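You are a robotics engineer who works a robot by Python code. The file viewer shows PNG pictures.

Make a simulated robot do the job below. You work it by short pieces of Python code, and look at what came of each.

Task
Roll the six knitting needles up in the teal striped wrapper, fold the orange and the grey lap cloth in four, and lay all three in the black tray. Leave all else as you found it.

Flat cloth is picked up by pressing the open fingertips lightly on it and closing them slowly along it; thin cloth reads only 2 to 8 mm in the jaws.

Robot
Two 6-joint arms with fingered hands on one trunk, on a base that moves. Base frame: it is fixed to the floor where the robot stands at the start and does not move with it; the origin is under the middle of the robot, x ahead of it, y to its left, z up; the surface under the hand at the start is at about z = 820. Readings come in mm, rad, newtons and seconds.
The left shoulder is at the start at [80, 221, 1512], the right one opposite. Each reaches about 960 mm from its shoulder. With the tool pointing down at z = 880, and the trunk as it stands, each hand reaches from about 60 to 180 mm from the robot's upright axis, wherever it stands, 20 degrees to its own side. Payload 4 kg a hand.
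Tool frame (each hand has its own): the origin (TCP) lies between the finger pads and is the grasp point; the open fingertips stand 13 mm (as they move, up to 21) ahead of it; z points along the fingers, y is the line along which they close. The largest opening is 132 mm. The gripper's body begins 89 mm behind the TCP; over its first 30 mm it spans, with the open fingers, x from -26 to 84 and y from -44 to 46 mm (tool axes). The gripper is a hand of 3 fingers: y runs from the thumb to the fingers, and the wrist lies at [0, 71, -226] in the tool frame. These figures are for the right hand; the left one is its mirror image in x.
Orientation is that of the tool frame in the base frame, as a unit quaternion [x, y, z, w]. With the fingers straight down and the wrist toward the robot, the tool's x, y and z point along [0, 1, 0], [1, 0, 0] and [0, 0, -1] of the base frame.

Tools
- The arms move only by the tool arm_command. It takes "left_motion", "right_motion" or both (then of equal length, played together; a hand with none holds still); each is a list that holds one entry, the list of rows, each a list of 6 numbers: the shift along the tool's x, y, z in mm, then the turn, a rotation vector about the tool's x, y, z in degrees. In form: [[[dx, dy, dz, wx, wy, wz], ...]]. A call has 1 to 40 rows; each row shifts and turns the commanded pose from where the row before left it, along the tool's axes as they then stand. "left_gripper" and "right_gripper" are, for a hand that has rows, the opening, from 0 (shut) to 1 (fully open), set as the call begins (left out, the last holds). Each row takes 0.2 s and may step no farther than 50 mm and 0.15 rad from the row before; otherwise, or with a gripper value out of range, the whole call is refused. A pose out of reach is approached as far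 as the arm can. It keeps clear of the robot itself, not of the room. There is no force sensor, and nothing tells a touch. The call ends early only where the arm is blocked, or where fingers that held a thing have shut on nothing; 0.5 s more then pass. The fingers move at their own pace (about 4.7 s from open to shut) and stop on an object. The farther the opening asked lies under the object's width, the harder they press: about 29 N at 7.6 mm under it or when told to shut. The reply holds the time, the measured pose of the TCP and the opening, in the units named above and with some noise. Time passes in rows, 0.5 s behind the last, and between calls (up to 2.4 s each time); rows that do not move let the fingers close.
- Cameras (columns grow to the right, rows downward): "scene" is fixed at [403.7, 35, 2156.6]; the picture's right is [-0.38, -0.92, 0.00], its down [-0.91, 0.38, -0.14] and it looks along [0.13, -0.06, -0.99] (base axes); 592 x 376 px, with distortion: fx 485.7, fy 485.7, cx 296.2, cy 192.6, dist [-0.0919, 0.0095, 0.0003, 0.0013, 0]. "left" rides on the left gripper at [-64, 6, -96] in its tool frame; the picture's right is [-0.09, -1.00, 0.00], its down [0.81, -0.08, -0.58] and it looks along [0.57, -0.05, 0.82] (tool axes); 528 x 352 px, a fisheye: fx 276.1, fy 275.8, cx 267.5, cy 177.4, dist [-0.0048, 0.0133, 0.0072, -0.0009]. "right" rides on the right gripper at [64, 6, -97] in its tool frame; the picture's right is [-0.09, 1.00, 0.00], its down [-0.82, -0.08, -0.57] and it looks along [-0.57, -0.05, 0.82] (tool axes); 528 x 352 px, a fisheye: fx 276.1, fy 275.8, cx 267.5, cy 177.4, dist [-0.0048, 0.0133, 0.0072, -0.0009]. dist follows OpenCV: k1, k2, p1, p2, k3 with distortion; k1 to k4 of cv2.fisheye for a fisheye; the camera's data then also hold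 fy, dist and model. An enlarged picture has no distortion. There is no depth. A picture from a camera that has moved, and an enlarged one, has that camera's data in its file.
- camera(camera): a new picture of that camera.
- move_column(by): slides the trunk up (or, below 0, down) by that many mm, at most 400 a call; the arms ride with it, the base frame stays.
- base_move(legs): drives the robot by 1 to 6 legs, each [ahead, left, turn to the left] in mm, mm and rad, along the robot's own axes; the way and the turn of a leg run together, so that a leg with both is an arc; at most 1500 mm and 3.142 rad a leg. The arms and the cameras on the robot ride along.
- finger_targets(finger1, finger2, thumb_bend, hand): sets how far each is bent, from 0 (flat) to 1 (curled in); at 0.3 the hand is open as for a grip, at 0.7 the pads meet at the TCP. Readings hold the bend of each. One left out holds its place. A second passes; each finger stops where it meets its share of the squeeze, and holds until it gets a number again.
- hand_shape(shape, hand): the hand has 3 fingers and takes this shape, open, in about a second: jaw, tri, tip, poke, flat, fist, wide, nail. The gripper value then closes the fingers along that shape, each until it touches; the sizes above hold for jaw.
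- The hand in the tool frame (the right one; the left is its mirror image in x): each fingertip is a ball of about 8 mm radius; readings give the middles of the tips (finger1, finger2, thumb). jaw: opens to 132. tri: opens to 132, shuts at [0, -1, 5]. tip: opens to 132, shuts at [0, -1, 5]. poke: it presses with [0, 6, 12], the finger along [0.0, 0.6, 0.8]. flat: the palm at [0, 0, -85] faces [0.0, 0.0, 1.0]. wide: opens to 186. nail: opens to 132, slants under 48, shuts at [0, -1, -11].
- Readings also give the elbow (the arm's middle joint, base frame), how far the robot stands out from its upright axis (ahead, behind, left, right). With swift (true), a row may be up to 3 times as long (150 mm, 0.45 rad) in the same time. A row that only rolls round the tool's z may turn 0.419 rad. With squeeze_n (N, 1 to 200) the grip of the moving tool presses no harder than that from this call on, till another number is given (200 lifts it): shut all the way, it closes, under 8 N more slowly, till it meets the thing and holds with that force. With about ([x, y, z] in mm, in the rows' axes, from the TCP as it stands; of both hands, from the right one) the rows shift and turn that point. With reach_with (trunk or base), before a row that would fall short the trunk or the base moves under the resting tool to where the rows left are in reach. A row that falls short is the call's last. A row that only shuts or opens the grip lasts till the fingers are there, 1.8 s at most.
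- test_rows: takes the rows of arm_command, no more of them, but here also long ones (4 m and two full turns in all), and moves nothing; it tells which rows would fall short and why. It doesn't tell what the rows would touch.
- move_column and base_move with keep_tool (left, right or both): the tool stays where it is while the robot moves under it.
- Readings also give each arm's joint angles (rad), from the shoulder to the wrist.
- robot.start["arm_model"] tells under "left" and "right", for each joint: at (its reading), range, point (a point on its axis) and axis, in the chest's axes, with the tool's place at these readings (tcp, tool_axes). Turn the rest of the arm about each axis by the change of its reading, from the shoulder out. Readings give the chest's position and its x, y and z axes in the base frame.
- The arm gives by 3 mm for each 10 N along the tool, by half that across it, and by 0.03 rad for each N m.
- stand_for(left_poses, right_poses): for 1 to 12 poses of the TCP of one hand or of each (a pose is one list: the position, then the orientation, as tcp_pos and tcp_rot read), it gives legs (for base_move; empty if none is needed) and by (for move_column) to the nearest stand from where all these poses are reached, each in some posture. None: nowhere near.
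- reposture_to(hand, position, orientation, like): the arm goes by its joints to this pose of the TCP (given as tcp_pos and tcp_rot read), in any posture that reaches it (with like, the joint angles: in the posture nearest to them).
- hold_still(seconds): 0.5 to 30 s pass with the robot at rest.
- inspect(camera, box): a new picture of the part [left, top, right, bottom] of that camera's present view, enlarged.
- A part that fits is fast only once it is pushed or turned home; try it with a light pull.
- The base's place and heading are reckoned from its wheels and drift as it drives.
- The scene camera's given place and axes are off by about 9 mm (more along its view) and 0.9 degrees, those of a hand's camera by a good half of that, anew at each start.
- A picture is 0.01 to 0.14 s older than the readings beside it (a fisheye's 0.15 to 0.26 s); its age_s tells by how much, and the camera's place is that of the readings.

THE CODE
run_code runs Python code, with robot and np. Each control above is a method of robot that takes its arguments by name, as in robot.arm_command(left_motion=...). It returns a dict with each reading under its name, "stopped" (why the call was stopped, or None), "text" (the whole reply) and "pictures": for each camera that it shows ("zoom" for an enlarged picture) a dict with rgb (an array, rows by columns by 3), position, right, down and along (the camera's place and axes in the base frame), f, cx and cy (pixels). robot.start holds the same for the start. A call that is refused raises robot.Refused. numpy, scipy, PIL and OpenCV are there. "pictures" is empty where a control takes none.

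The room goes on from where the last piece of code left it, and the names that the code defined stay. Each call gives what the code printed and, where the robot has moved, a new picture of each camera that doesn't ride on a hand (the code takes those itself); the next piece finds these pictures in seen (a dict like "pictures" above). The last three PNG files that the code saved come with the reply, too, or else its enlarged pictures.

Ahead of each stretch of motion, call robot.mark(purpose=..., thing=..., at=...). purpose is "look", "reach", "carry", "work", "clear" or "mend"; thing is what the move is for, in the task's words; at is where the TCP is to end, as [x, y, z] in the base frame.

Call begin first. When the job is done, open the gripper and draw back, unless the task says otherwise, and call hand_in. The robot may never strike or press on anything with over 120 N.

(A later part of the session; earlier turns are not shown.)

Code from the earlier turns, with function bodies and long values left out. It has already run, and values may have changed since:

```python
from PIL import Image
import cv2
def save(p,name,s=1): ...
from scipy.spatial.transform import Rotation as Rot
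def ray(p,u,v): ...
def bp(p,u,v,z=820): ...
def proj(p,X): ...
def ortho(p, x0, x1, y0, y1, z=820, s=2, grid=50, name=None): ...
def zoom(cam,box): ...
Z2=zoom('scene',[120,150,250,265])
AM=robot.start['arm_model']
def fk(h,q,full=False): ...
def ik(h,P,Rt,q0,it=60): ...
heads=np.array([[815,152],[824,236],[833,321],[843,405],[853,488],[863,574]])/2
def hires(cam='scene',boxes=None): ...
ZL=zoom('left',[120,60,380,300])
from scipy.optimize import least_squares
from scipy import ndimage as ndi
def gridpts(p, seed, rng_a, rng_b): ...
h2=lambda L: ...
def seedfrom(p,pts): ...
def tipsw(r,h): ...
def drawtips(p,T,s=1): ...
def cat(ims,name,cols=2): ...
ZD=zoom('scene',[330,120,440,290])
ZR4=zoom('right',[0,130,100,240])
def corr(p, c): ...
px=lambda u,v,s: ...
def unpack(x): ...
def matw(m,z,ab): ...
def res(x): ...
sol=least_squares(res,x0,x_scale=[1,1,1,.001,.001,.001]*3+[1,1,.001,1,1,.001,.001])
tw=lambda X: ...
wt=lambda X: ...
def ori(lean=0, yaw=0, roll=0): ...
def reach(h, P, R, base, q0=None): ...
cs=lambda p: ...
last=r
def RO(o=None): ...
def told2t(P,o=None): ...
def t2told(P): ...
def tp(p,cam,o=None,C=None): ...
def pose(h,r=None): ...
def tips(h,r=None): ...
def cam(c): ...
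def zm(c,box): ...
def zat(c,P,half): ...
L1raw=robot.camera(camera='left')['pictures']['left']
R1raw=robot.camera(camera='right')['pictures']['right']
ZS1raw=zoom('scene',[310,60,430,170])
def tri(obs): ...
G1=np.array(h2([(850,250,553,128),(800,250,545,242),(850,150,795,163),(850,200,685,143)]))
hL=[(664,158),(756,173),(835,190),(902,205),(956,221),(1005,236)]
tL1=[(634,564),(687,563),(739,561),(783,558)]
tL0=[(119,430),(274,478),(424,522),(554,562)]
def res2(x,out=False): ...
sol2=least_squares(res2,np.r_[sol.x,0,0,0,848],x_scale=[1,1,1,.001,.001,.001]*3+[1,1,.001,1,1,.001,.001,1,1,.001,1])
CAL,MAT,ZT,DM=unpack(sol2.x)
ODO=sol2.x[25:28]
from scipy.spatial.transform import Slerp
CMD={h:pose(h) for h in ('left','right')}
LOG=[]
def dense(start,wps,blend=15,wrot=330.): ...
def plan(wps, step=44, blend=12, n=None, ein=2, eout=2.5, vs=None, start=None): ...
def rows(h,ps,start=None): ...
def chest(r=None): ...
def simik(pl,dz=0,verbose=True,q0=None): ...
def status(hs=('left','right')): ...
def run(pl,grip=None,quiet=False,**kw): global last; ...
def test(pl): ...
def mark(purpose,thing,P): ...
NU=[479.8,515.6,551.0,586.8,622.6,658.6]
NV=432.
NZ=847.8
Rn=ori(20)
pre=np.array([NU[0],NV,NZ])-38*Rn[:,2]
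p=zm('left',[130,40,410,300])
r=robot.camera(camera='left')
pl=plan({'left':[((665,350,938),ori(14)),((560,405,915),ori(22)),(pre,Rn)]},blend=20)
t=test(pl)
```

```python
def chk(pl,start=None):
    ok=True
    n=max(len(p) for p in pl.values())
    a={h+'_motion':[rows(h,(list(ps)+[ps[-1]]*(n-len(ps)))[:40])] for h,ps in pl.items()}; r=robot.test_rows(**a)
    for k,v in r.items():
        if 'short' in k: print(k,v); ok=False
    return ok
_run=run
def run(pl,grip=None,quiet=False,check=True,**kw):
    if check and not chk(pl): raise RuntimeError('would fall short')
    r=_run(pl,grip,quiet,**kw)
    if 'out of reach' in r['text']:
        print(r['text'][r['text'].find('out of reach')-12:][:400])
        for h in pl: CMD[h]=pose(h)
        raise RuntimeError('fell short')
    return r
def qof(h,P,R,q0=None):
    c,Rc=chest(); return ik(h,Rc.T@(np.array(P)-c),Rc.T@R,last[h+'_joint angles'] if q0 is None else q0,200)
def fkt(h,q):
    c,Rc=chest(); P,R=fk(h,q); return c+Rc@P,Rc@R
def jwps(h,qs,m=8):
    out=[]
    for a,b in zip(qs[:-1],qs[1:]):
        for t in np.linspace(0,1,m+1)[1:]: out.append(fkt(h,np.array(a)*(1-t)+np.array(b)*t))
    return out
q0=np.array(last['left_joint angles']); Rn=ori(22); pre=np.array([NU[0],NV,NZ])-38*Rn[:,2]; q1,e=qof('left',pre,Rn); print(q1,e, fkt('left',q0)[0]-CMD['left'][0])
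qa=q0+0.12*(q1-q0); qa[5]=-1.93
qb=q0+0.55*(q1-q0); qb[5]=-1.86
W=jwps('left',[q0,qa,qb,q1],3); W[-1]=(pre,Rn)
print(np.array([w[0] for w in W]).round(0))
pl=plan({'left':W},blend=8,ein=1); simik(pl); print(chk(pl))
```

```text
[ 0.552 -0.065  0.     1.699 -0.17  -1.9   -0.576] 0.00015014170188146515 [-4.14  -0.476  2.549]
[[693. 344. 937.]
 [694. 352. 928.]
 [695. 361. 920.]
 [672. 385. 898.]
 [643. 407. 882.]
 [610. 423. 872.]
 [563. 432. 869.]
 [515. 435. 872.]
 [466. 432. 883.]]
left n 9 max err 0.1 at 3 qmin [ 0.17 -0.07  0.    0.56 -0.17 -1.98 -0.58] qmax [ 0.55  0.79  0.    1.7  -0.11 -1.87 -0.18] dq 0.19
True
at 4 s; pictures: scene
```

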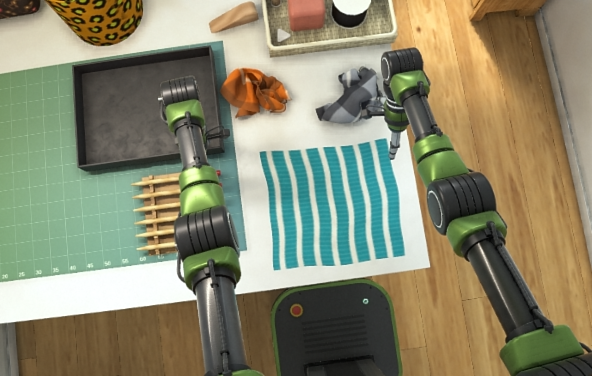

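```python
for P in [(697,335,944),(690,345,935),(670,360,930),(620,385,920),(560,410,910),(500,428,900),(466,432,883),(500,250,890),(560,100,870),(590,20,840)]:
    print(P,[(l,round(qof('left',P,ori(l))[0][5],2),round(qof('left',P,ori(l))[1])) for l in (0,5,10,15,20,25,30,35,40)])
```

```text
(697, 335, 944) [(0, np.float64(-1.95), 0), (5, np.float64(-2.01), 10), (10, np.float64(-2.01), 10), (15, np.float64(-2.01), 2), (20, np.float64(-1.97), 0), (25, np.float64(-1.92), 0), (30, np.float64(-1.85), 0), (35, np.float64(-1.78), 0), (40, np.float64(-1.69), 0)]
(690, 345, 935) [(0, np.float64(-1.94), 0), (5, np.float64(-2.01), 5), (10, np.float64(-2.01), 5), (15, np.float64(-2.0), 0), (20, np.float64(-1.96), 0), (25, np.float64(-1.9), 0), (30, np.float64(-1.83), 0), (35, np.float64(-1.76), 0), (40, np.float64(-1.67), 0)]
(670, 360, 930) [(0, np.float64(-2.01), 13), (5, np.float64(-2.01), 19), (10, np.float64(-2.01), 14), (15, np.float64(-2.01), 3), (20, np.float64(-1.97), 0), (25, np.float64(-1.91), 0), (30, np.float64(-1.84), 0), (35, np.float64(-1.76), 0), (40, np.float64(-1.67), 0)]
(620, 385, 920) [(0, np.float64(-2.01), 50), (5, np.float64(-2.01), 42), (10, np.float64(-2.01), 30), (15, np.float64(-2.01), 14), (20, np.float64(-1.99), 0), (25, np.float64(-1.93), 0), (30, np.float64(-1.85), 0), (35, np.float64(-1.77), 0), (40, np.float64(-1.67), 0)]
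(560, 410, 910) [(0, np.float64(-2.01), 69), (5, np.float64(-2.01), 55), (10, np.float64(-2.01), 38), (15, np.float64(-2.01), 19), (20, np.float64(-2.0), 0), (25, np.float64(-1.93), 0), (30, np.float64(-1.84), 0), (35, np.float64(-1.76), 0), (40, np.float64(-1.66), 0)]
(500, 428, 900) [(0, np.float64(-2.01), 73), (5, np.float64(-2.01), 55), (10, np.float64(-2.01), 36), (15, np.float64(-2.01), 15), (20, np.float64(-1.98), 0), (25, np.float64(-1.9), 0), (30, np.float64(-1.82), 0), (35, np.float64(-1.73), 0), (40, np.float64(-1.63), 0)]
(466, 432, 883) [(0, np.float64(-2.01), 60), (5, np.float64(-2.01), 42), (10, np.float64(-2.01), 22), (15, np.float64(-2.01), 0), (20, np.float64(-1.93), 0), (25, np.float64(-1.85), 0), (30, np.float64(-1.76), 0), (35, np.float64(-1.67), 0), (40, np.float64(-1.58), 0)]
(500, 250, 890) [(0, np.float64(-2.01), 100), (5, np.float64(-2.01), 77), (10, np.float64(-2.01), 52), (15, np.float64(-2.01), 26), (20, np.float64(-2.01), 0), (25, np.float64(-1.91), 0), (30, np.float64(-1.81), 0), (35, np.float64(-1.7), 0), (40, np.float64(-1.58), 0)]
(560, 100, 870) [(0, np.float64(-2.01), 30), (5, np.float64(-2.01), 18), (10, np.float64(-2.01), 3), (15, np.float64(-1.96), 0), (20, np.float64(-1.89), 0), (25, np.float64(-1.82), 0), (30, np.float64(-1.73), 0), (35, np.float64(-1.64), 0), (40, np.float64(-1.54), 0)]
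(590, 20, 840) [(0, np.float64(-1.65), 1), (5, np.float64(-1.79), 0), (10, np.float64(-1.79), 0), (15, np.float64(-1.76), 0), (20, np.float64(-1.71), 0), (25, np.float64(-1.65), 0), (30, np.float64(-1.58), 0), (35, np.float64(-1.51), 0), (40, np.float64(-1.42), 0)]
at 4 s; pictures: none, as the robot has not moved
```

```python
Rn=ori(25); pre=np.array([NU[0],NV,NZ])-36*Rn[:,2]
pl=plan({'left':[((698,343,930),ori(6)),((690,352,921),ori(18)),((600,398,910),ori(27)),((500,427,895),ori(26)),(pre,Rn)]},blend=12,ein=1)
simik(pl)
mark('reach','knitting needle',[NU[0],NV,NZ])
r=run(pl,{'left':34})
p=zm('left',[130,40,410,300]); im=drawtips(p,tips('left'),2)
for u in NU:
    for x in proj(p,[[u,v,NZ] for v in range(400,565,10)])*2+.5: cv2.circle(im,(int(x[0]),int(x[1])),2,(0,0,255),-1)
Image.fromarray(im).save('l.png')
```

```text
left n 10 max err 0.2 at 2 qmin [ 0.16 -0.09  0.    0.56 -0.14 -1.98 -0.59] qmax [ 0.57  0.79  0.    1.72 -0.08 -1.84 -0.16] dq 0.28
left P [462.1 431.8 881.5] err [-2.4 -0.2  1.1] rerr [-0.3 -0.2  0.2] w 34.5 tips [[-12.0, 24.6, 4.5], [11.5, 25.0, 4.5], [0.4, -25.7, 3.4]] q [0.583, -0.108, 0.0, 1.738, -0.138, -1.845, -0.593]
t 6.9 stopped None chest z 1511.6
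at 7 s; pictures: scene, l.png
```

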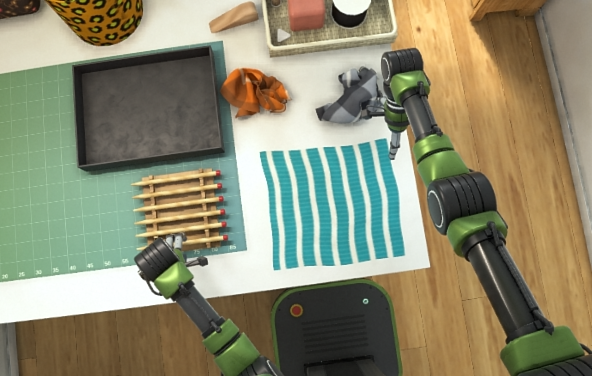

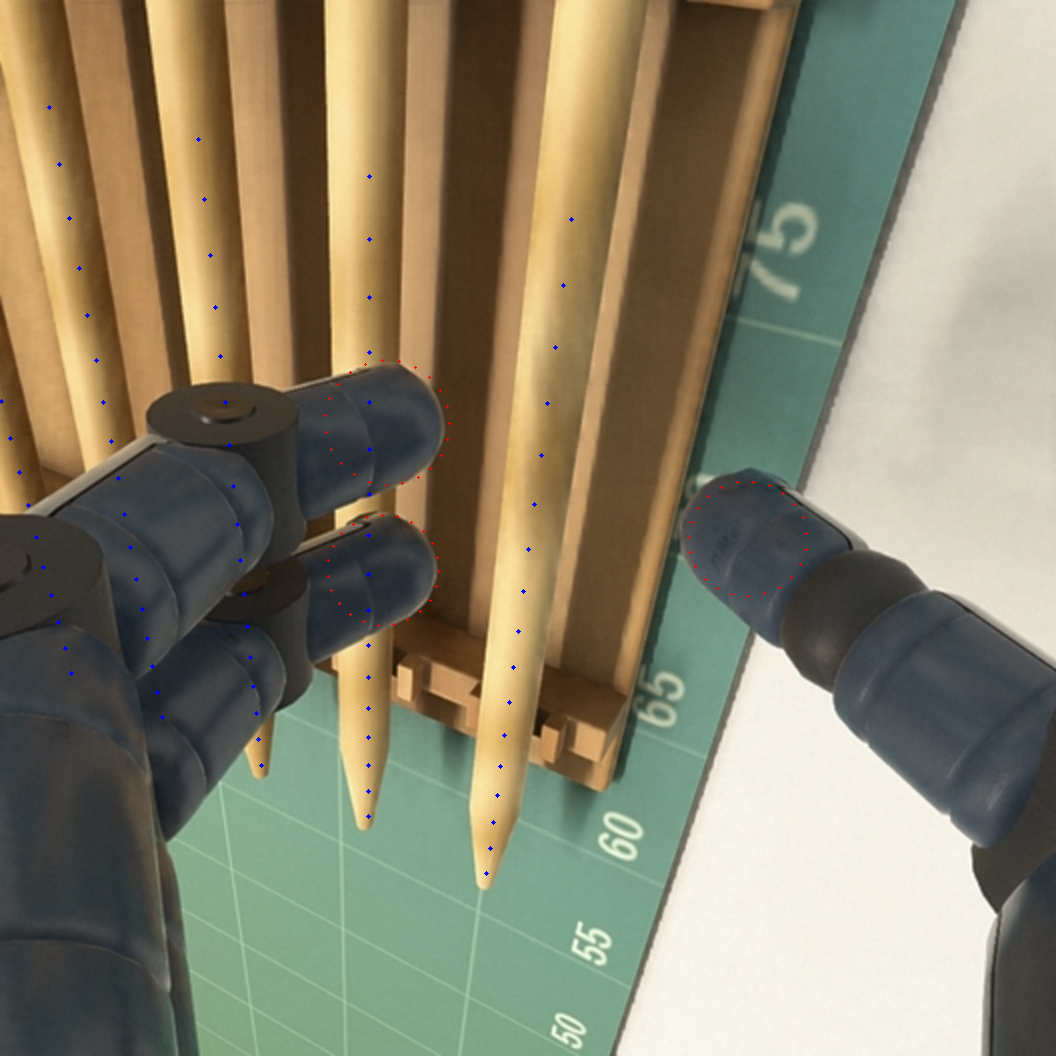

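```python
def sync(hs=('left','right'),k=0.6):
    for h in hs:
        P,R=pose(h); Pc,Rc=CMD[h]
        CMD[h]=(Pc+k*(P-Pc),Rot.from_rotvec(k*Rot.from_matrix(R@Rc.T).as_rotvec()).as_matrix()@Rc)
L1=tp(L1raw,'left'); Z2t=tp(Z2,'scene'); ZLt=tp(ZL,'left',np.zeros(3))
print('plate corner',tri([(L1,px(596,185,2)),(Z2t,px(773,124,2))]))
print('plate corner2',tri([(p,px(603,791,2)),(ZLt,px(789,502,2))]))
print('tray corner',tri([(L1,px(497,95,2)),(Z2t,px(840,3,2))]))
a=bp(p,*px(511,450,2),NZ); b=bp(p,*px(575,450,2),NZ); print(a,b,np.linalg.norm(a-b))
S=cam('scene'); ortho(S,300,1100,-280,760,z=822,s=1.3,name='o.png')
ZT2=zm('scene',[60,40,240,185]); save(ZT2,'z.png',2)
```

```text
plate corner (array([678.845, 336.953, 823.465]), [np.float64(0.05087867464389786), np.float64(0.14132965178863574)])
plate corner2 (array([459.449, 533.756, 829.461]), [np.float64(0.8879662855448537), np.float64(0.8879662855449053)])
tray corner (array([719.535, 298.717, 855.094]), [np.float64(0.06220183304621193), np.float64(0.1727828695733023)])
[485.648 440.673 847.8  ] [473.736 436.96  847.8  ] 12.477308985625177
at 7 s; pictures: o.png, z.png
```

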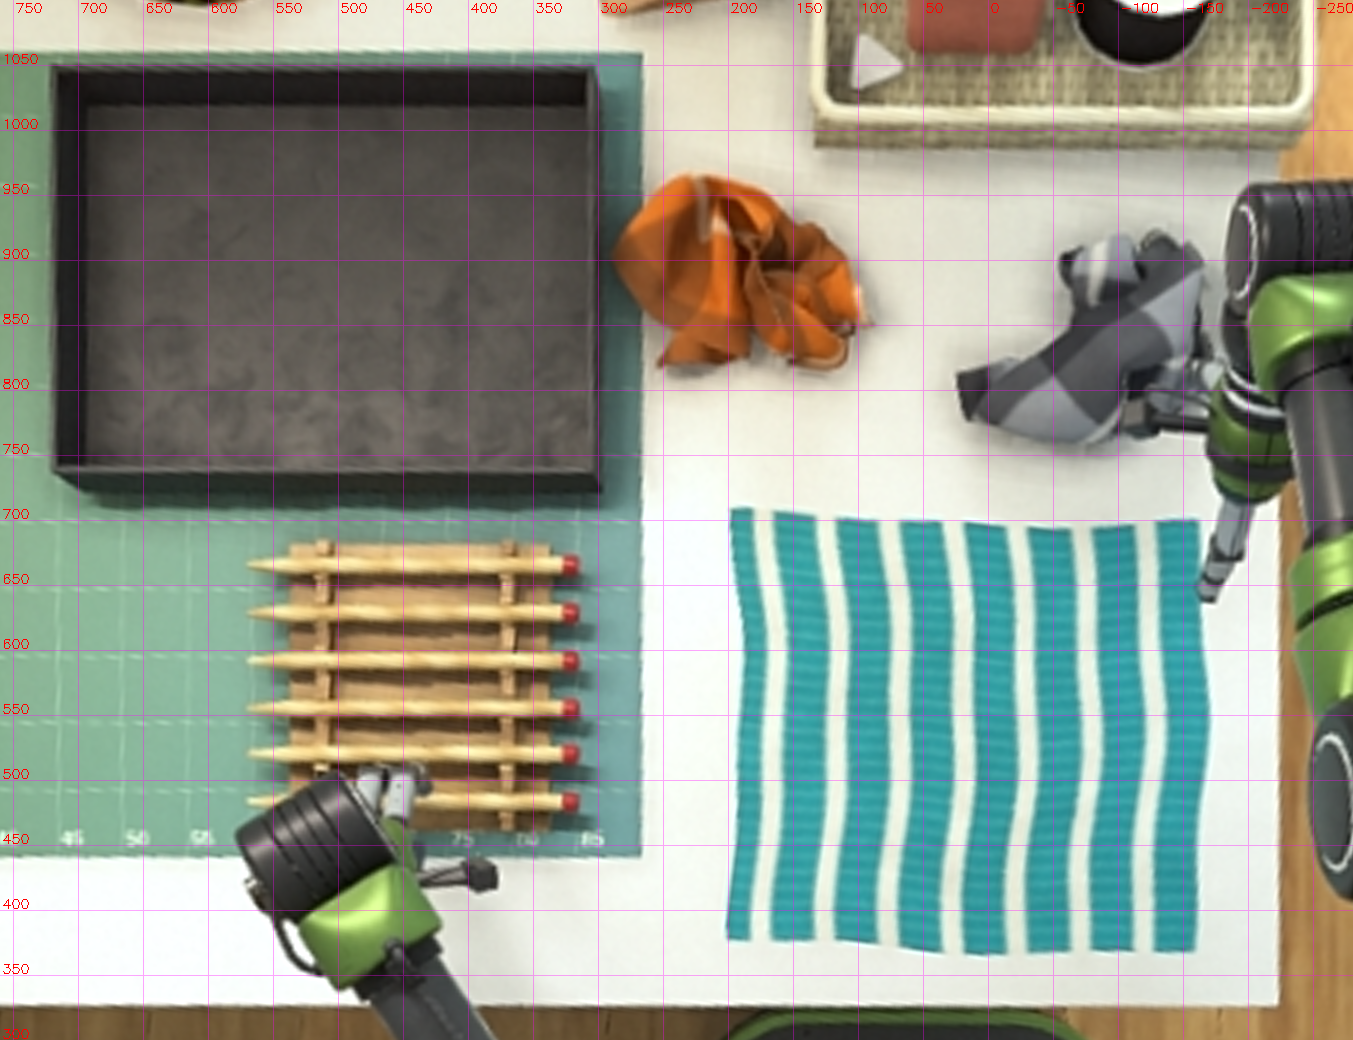

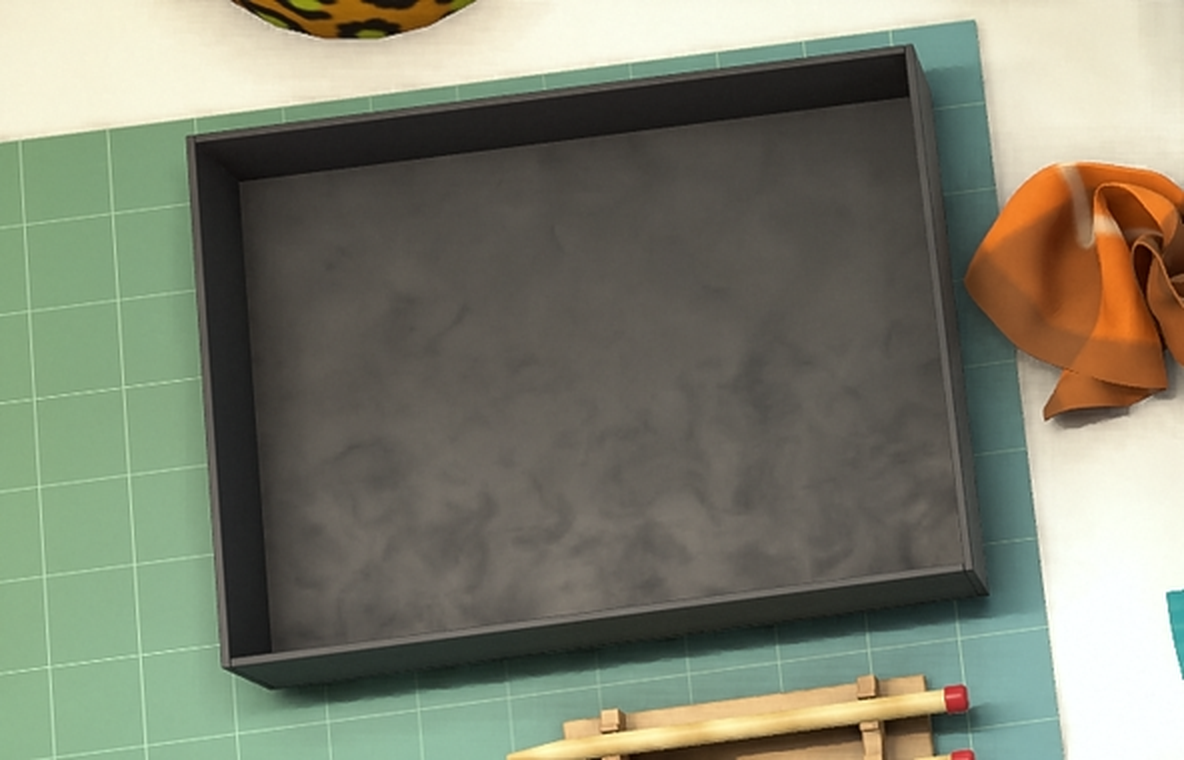

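```python
sync(('left',),0.8)
ND=np.array([0,0,6.0])  # needle centre in the tool frame
def at(X,R,off): return (np.array(X,float)-R@np.array(off,float),R)
Rg=ori(22); g=at([NU[0],NV,NZ],Rg,ND)
mark('reach','knitting needle',g[0])
run(plan({'left':[g]},step=14),{'left':28})
run({'left':[g]},{'left':0},squeeze_n=10)
p=zm('left',[170,90,370,270]); save(p,'l.png',1.5)
```

```text
left P [476.4 432.2 853.2] err [-1.2  0.2 -0.2] rerr [ 0.1  0.1 -0.1] w 28.5 tips [[-12.2, 21.4, 4.5], [12.0, 22.3, 5.4], [-0.2, -22.9, 4.0]] q [0.539, -0.04, 0.0, 1.59, -0.164, -1.819, -0.548]
t 8.2 stopped None chest z 1511.6
left P [476.4 432.2 853.1] err [-1.2  0.2 -0.3] rerr [ 0.1  0.1 -0.1] w 9.3 tips [[-11.8, 12.3, 5.2], [12.5, 11.3, 5.7], [-0.1, -11.5, 3.2]] q [0.539, -0.04, 0.0, 1.588, -0.164, -1.817, -0.548]
t 10.0 stopped None chest z 1511.6
at 10 s; pictures: scene, l.png
```

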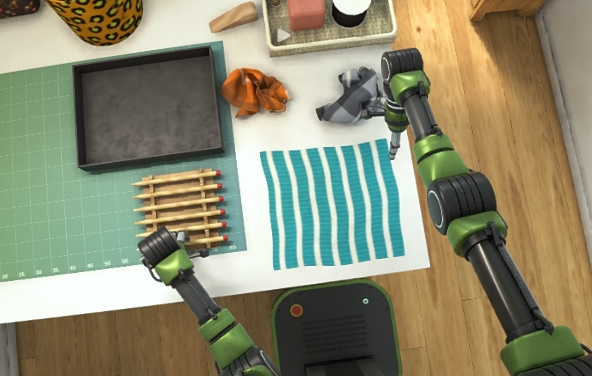

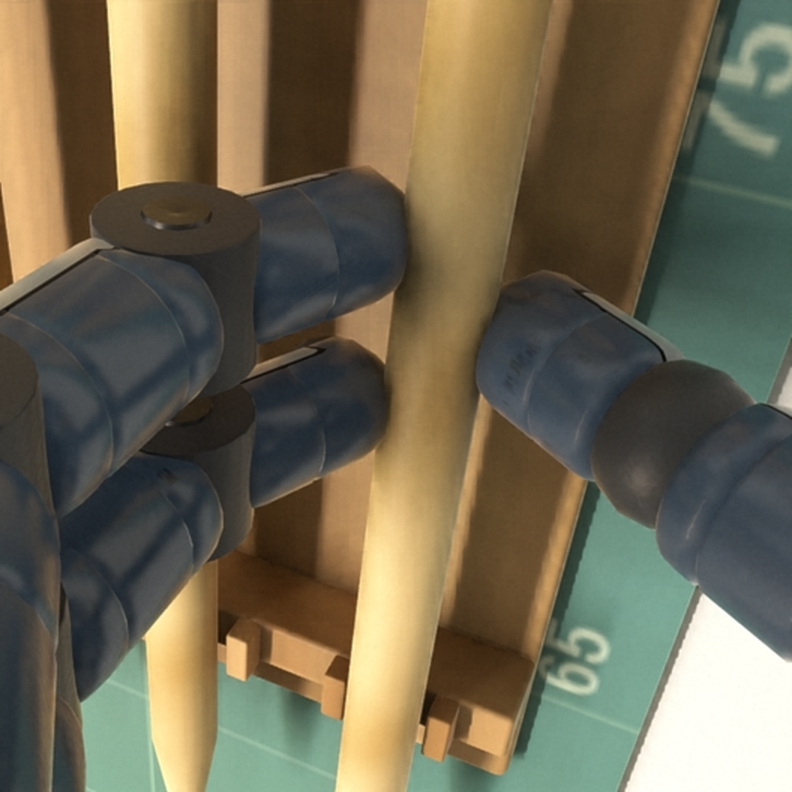

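```python
PV=12.
Rp=ori(8)
def carry(k,U,zn,Rp,stop=0):
    X0=np.array([NU[k],NV,NZ]); X1=np.array([U,PV,zn+stop])
    W=[at(X0+[0,0,16],Rg,ND),at(X0+[0,-25,32],ori(25),ND),at(0.5*(X0+X1)*[1,1,0]+[0,0,876],ori(24),ND),at([U,PV+25,858],ori(0.5*(np.degrees(np.arcsin(Rp[0,2]))+22)),ND),at(X1,Rp,ND)]
    return plan({'left':W},blend=14,vs=[0.35,0.7,1,1,0.5],eout=2)
pl=carry(0,600,833,Rp,stop=5); simik(pl)
mark('carry','knitting needle',[600,PV,838])
run(pl)
p=zm('left',[130,40,410,300]); Image.fromarray(drawtips(p,tips('left'),2)).save('l.png')
ZS=zm('scene',[250,130,410,260]); save(ZS,'s.png',2)
```

```text
left n 15 max err 0.0 at 0 qmin [-0.43 -0.11  0.    0.67 -0.16 -1.92 -0.54] qmax [ 0.53  0.58  0.    1.74  0.23 -1.76  0.44] dq 0.18
left P [597.7  10.8 842.1] err [-1.5 -1.2 -1.8] rerr [0.2 0.1 0.1] w 8.4 tips [[-12.9, 11.3, 4.3], [12.5, 10.8, 4.7], [0.1, -12.7, 4.0]] q [-0.438, 0.555, 0.0, 0.721, 0.236, -1.782, 0.442]
t 14.1 stopped None chest z 1511.6
at 14 s; pictures: scene, l.png, s.png
```

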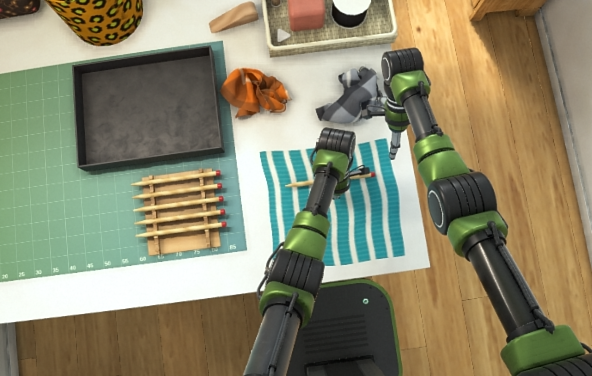

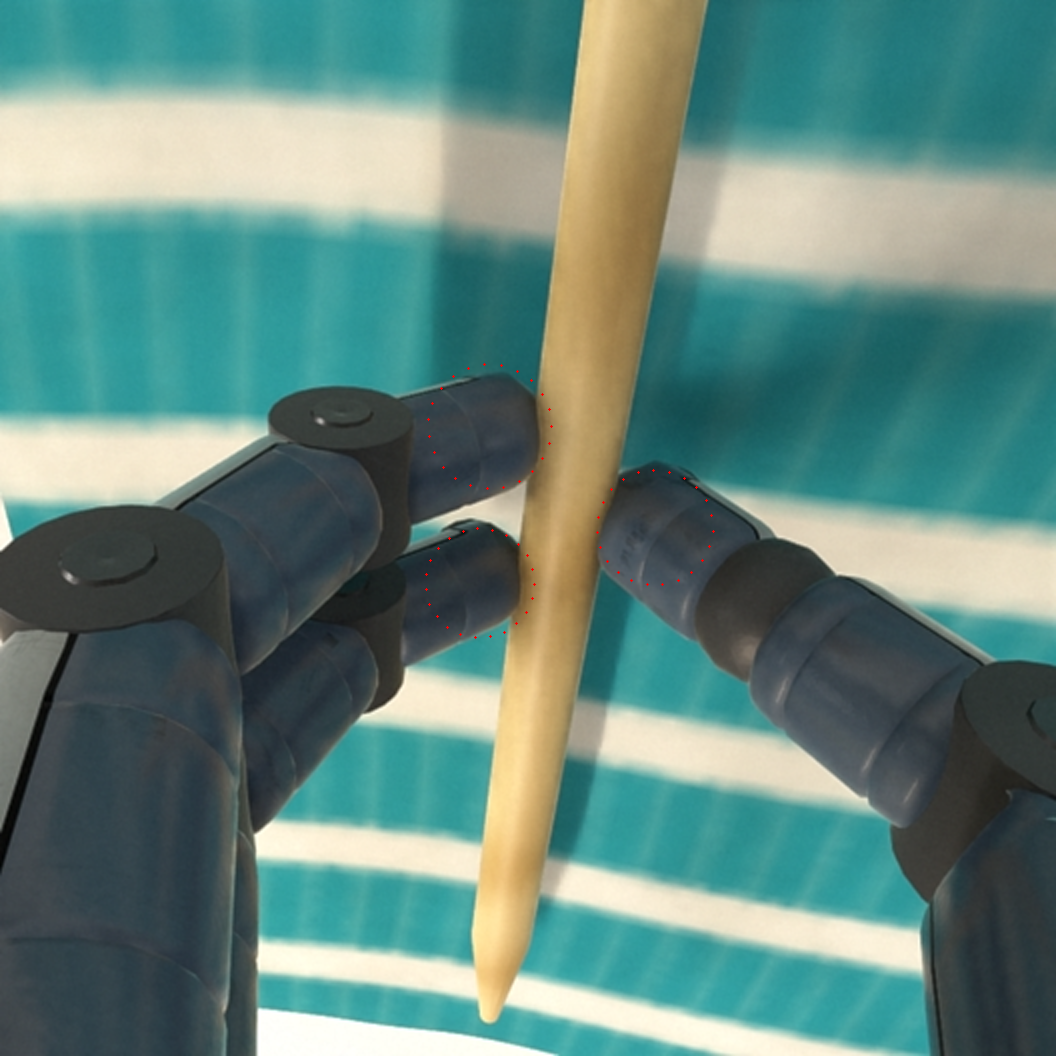

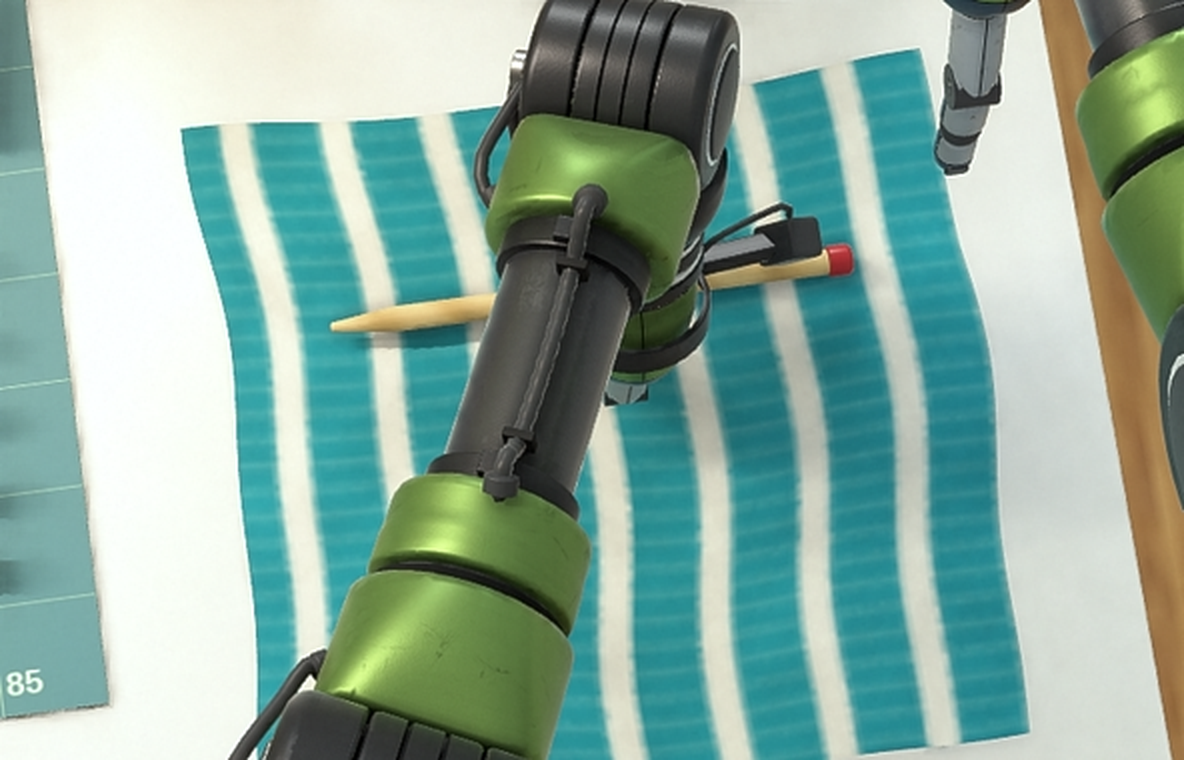

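```python
pL=cam('left')
def prof(p,z,us,vs):
    U,V=np.meshgrid(us,vs,indexing='ij'); uv=proj(p,np.stack([U.ravel(),V.ravel(),np.full(U.size,z)],-1)).astype(np.float32)
    im=cv2.remap(np.array(p['rgb']).astype(np.float32),uv[:,0].reshape(U.shape),uv[:,1].reshape(U.shape),cv2.INTER_LINEAR)
    return im[...,0]/(im[...,1]+1)
vs=np.arange(-40,195,0.25); us=np.arange(550,560,1.)
def edges(y): 
    y=ndi.gaussian_filter1d(y.mean(0),3); t=0.72; k=np.where((y[:-1]-t)*(y[1:]-t)<0)[0]; return vs[k]
print('scene',edges(prof(ZD0:=tp(ZD,'scene'),823,us,vs)))
for z in (820,821,822,823,824,825): print(z,edges(prof(p,z,us,vs)))
print(tri([(p,px(489,1018,2)),(ZS,px(333,327,2))]), bp(ZS,*px(840,260,2),837))
```

```text
scene [-37.5  -22.    10.75  27.25  59.75  75.75 108.25 123.5  156.25 172.   190.25]
820 [-36.75 -21.5   11.75  57.75  60.5   77.25 109.75 125.5  158.25 175.  ]
821 [-37.   -21.75  11.    57.    59.5   76.25 108.5  124.   156.5  173.  ]
822 [-37.   -22.    10.5   56.5   58.5   75.   107.25 122.5  154.75 171.25]
823 [-37.25 -22.25  10.    55.75  57.25  74.   105.75 121.   153.   169.25]
824 [-37.25 -22.5    9.5   55.25  56.25  73.   104.5  119.75 151.25 167.5 ]
825 [-37.5  -22.75   9.    71.75 103.25 118.25 149.5  165.5 ]
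(array([598.274, 137.874, 841.89 ]), [np.float64(0.12989803270142714), np.float64(0.3608278686150153)]) [ 598.922 -105.243  837.   ]
at 14 s; pictures: none, as the robot has not moved
```

```python
sync(('left',),0.6); ZT=820.7
g=at([600,PV,831.2],Rp,ND)
mark('carry','knitting needle',g[0])
run(plan({'left':[g]},n=2,ein=0,eout=1),quiet=True)
mark('clear','knitting needle',g[0]+[0,0,30])
run({'left':[g]},{'left':28})
pa=zm('left',[130,40,410,300])
def back(k):
    P,R=CMD['left']; X=np.array([NU[k],NV,NZ]); g=at(X,Rg,ND)
    W=[(P-22*R[:,2],R),((P[0]-15,P[1]+50,878),ori(22)),((0.5*(P[0]+X[0])-15,250,888),ori(26)),(g[0]-36*Rg[:,2]+[0,-12,0],ori(24)),(g[0]-20*Rg[:,2],Rg),g]
    return plan({'left':W},blend=9,vs=[0.5,1,1,1,0.5,0.4],eout=1.5)
pl=back(1); simik(pl)
mark('reach','knitting needle',pl['left'][-1][0])
run(pl)
ZS=zm('scene',[250,130,410,260]); pb=zm('left',[170,90,370,270])
cat([np.array(pa['rgb']),np.array(pb['rgb'])],'l.png'); ortho(ZS,350,750,-200,240,z=828,s=2.2,name='s.png')
```

```text
left P [599.3  11.9 837.8] err [ 0.2 -0.1  0.7] rerr [0.2 0.1 0.1] w 29.7 tips [[-11.4, 21.9, 6.6], [11.8, 21.4, 4.5], [0.9, -23.7, 4.1]] q [-0.435, 0.572, 0.0, 0.677, 0.232, -1.758, 0.431]
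t 16.0 stopped None chest z 1511.7
left n 15 max err 0.1 at 3 qmin [-0.43 -0.06  0.    0.68 -0.15 -1.89 -0.51] qmax [ 0.5   0.58  0.    1.7   0.23 -1.76  0.45] dq 0.31
left P [514.4 432.2 853.5] err [1.  0.2 0.1] rerr [-0.  -0.1 -0.2] w 27.6 tips [[-11.3, 21.8, 5.3], [11.8, 21.4, 4.5], [0.3, -23.6, 3.0]] q [0.494, 0.049, 0.0, 1.492, -0.147, -1.813, -0.504]
t 20.3 stopped None chest z 1511.6
at 20 s; pictures: scene, l.png, s.png
```

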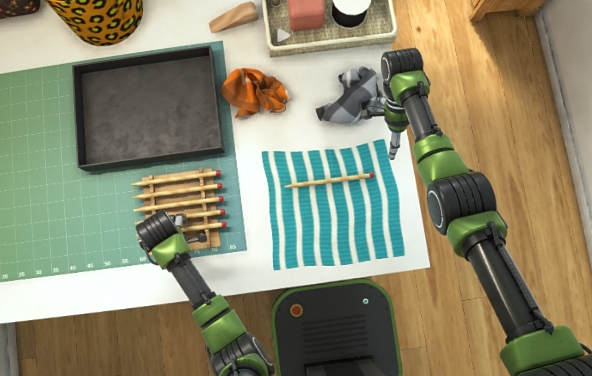

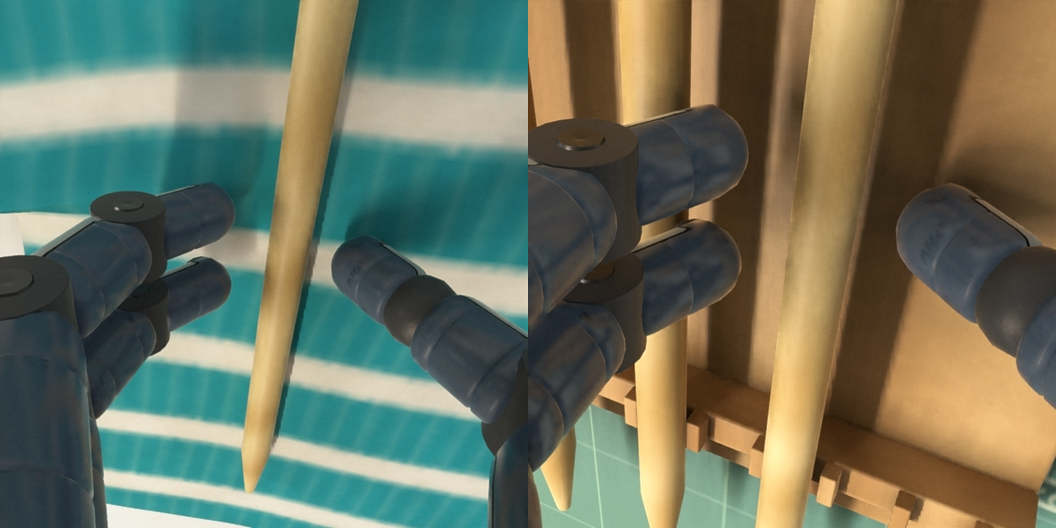

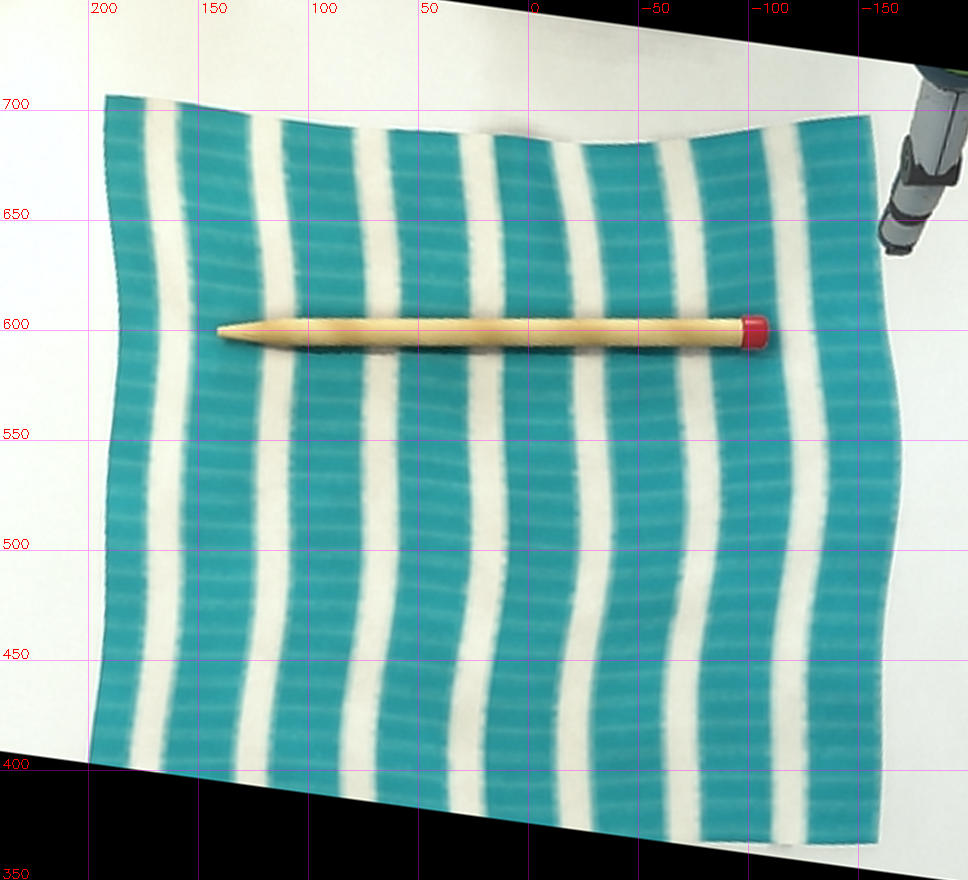

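```python
def needle(k,U,zn,lean=22,nxt=True):
    global Rp
    g=CMD['left']
    mark('reach','knitting needle',g[0])
    run({'left':[g]},{'left':0},quiet=True,squeeze_n=10); print('held',last['left_grip_width'])
    assert 6<last['left_grip_width']<13
    pl=carry(k,U,zn,ori(lean)); mark('carry','knitting needle',pl['left'][-1][0])
    run(pl); g=CMD['left']
    assert 6<last['left_grip_width']<13
    pa=zm('left',[130,40,410,300])
    mark('clear','knitting needle',g[0]+[0,0,30])
    run({'left':[g]},{'left':19},quiet=True)
    pb=zm('left',[130,40,410,300])
    if nxt:
        pl=back(k+1); mark('reach','knitting needle',pl['left'][-1][0]); run(pl,{'left':28}); sync(('left',),0.4)
        ZS=zm('scene',[250,125,410,245]); ortho(ZS,420,750,-200,240,z=828,s=2.4,name='s.png')
    cat([np.array(pa['rgb']),np.array(pb['rgb'])],'l.png')
needle(1,585,838.5)
```

```text
held 8.4
left P [581.8  11.1 843.4] err [-1.  -0.9 -0.7] rerr [-0.   0.   0.1] w 8.4 tips [[-12.2, 10.7, 5.4], [11.9, 11.5, 4.9], [-0.7, -12.3, 2.5]] q [-0.503, 0.3, 0.0, 1.136, 0.152, -1.707, 0.513]
t 25.6 stopped None chest z 1511.6
left P [548.9 431.9 852.6] err [ 0.1 -0.1 -0.8] rerr [ 0.1 -0.2 -0.2] w 28.2 tips [[-12.0, 21.5, 5.1], [12.4, 21.6, 6.1], [-0.4, -23.0, 4.1]] q [0.454, 0.131, 0.0, 1.389, -0.138, -1.796, -0.459]
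t 31.4 stopped None chest z 1511.6
at 31 s; pictures: scene, s.png, l.png
```

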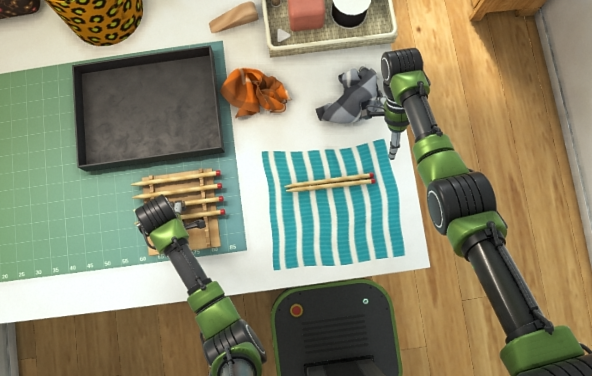

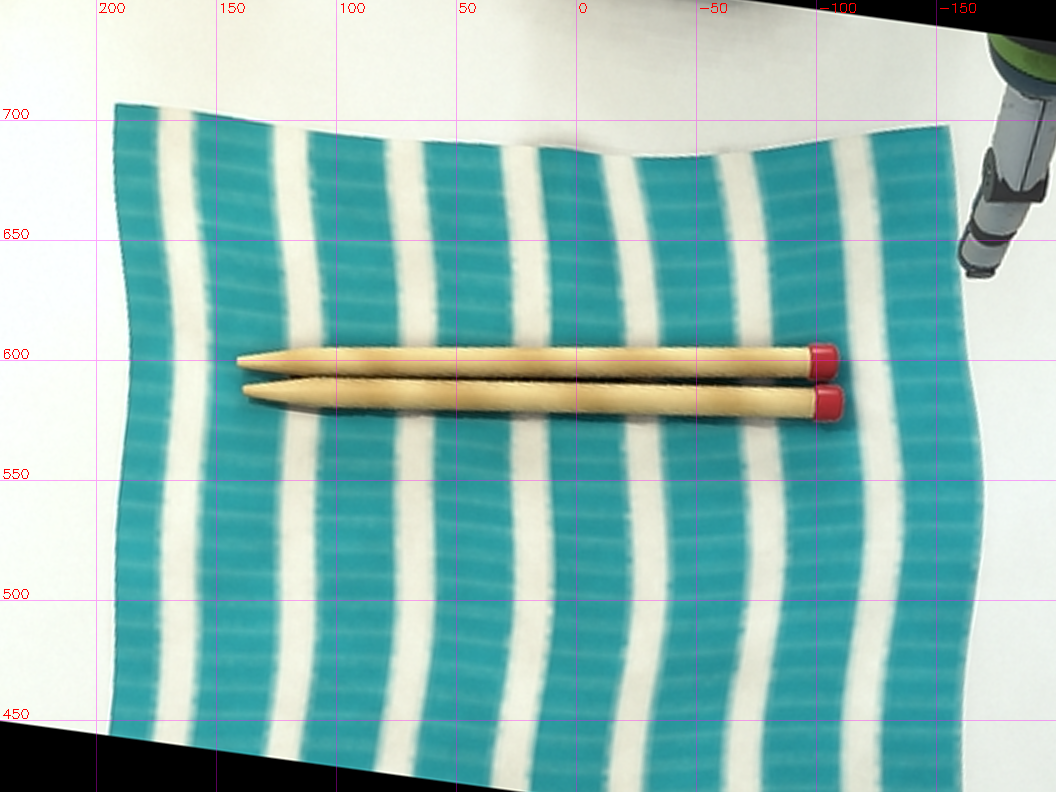

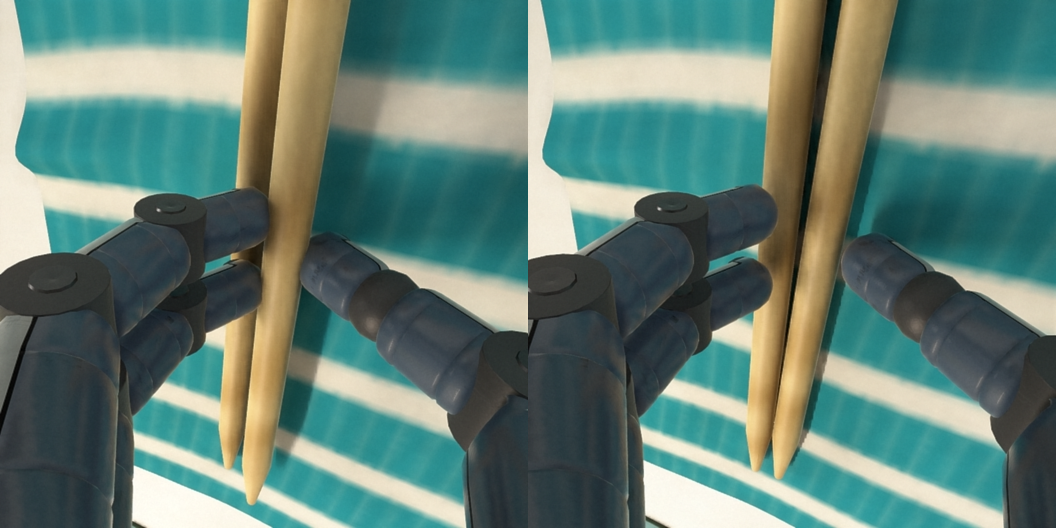

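```python
needle(2,571.5,838.5)
```

```text
held 8.4
left P [568.8  10.8 844.2] err [-0.5 -1.2  0.1] rerr [ 0.1 -0.1 -0.2] w 8.4 tips [[-12.6, 9.8, 4.8], [11.9, 10.6, 5.6], [-0.1, -14.5, 2.2]] q [-0.518, 0.264, 0.0, 1.19, 0.154, -1.721, 0.529]
t 37.1 stopped None chest z 1511.6
left P [585.  432.  853.5] err [0.4 0.  0.1] rerr [-0.1  0.3 -0.3] w 29.4 tips [[-12.4, 22.1, 5.4], [12.3, 21.4, 4.9], [-0.3, -22.8, 3.7]] q [0.421, 0.232, 0.0, 1.262, -0.127, -1.78, -0.424]
t 42.5 stopped None chest z 1511.6
at 43 s; pictures: scene, s.png, l.png
```

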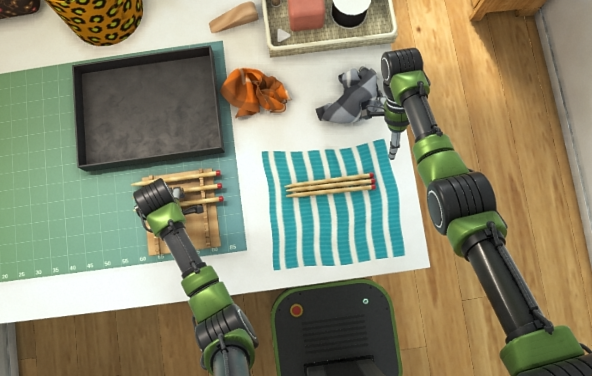

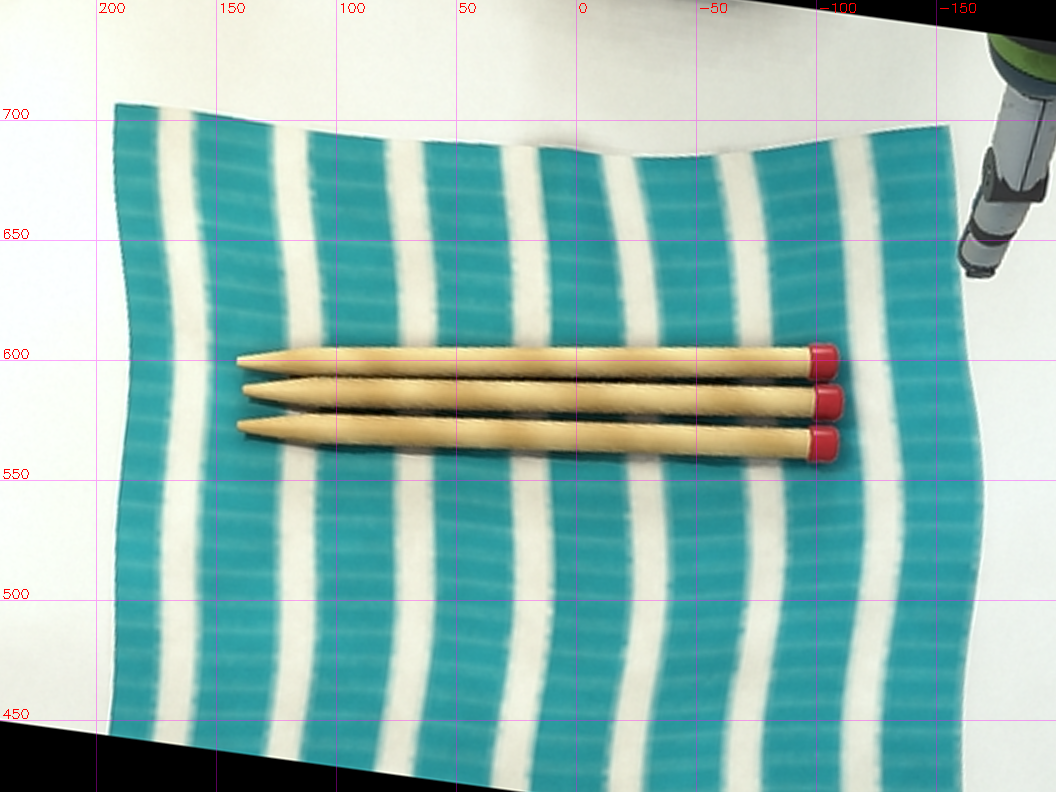

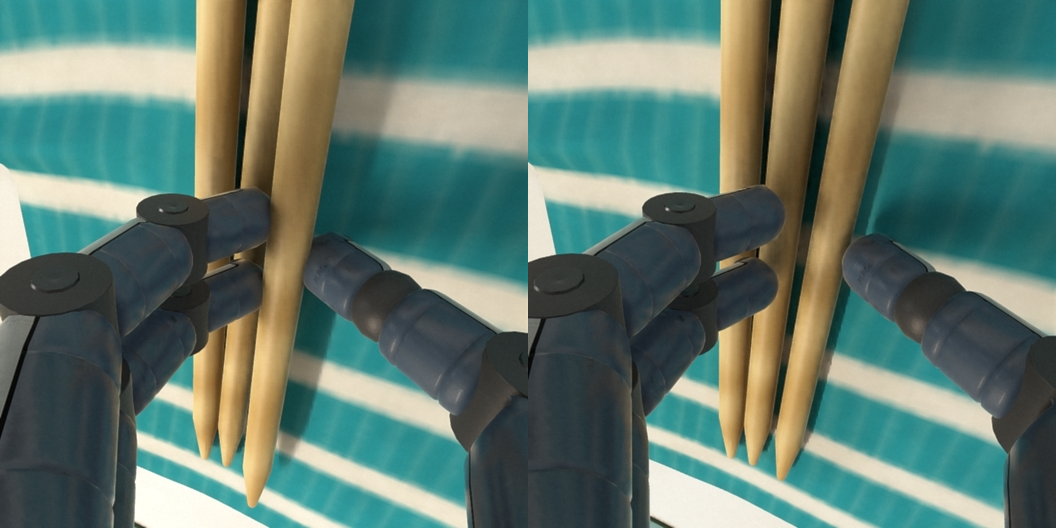

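```python
PV=19.
needle(3,593.3,842.8,lean=8)
```

```text
held 10.5
left P [592.   19.1 847.8] err [-0.4  0.1 -0.9] rerr [-0.  -0.3  0.2] w 9.9 tips [[-11.6, 10.9, 5.3], [11.5, 11.5, 5.0], [0.1, -14.0, 2.5]] q [-0.429, 0.497, 0.0, 0.838, 0.234, -1.834, 0.445]
t 48.8 stopped None chest z 1511.6
left P [619.9 432.4 853.5] err [-0.5  0.4  0.1] rerr [ 0.1 -0.2 -0.1] w 29.4 tips [[-11.5, 22.4, 5.3], [11.5, 22.2, 4.7], [-0.3, -22.1, 3.3]] q [0.393, 0.326, 0.0, 1.129, -0.119, -1.738, -0.387]
t 54.2 stopped None chest z 1511.6
at 54 s; pictures: scene, s.png, l.png
```

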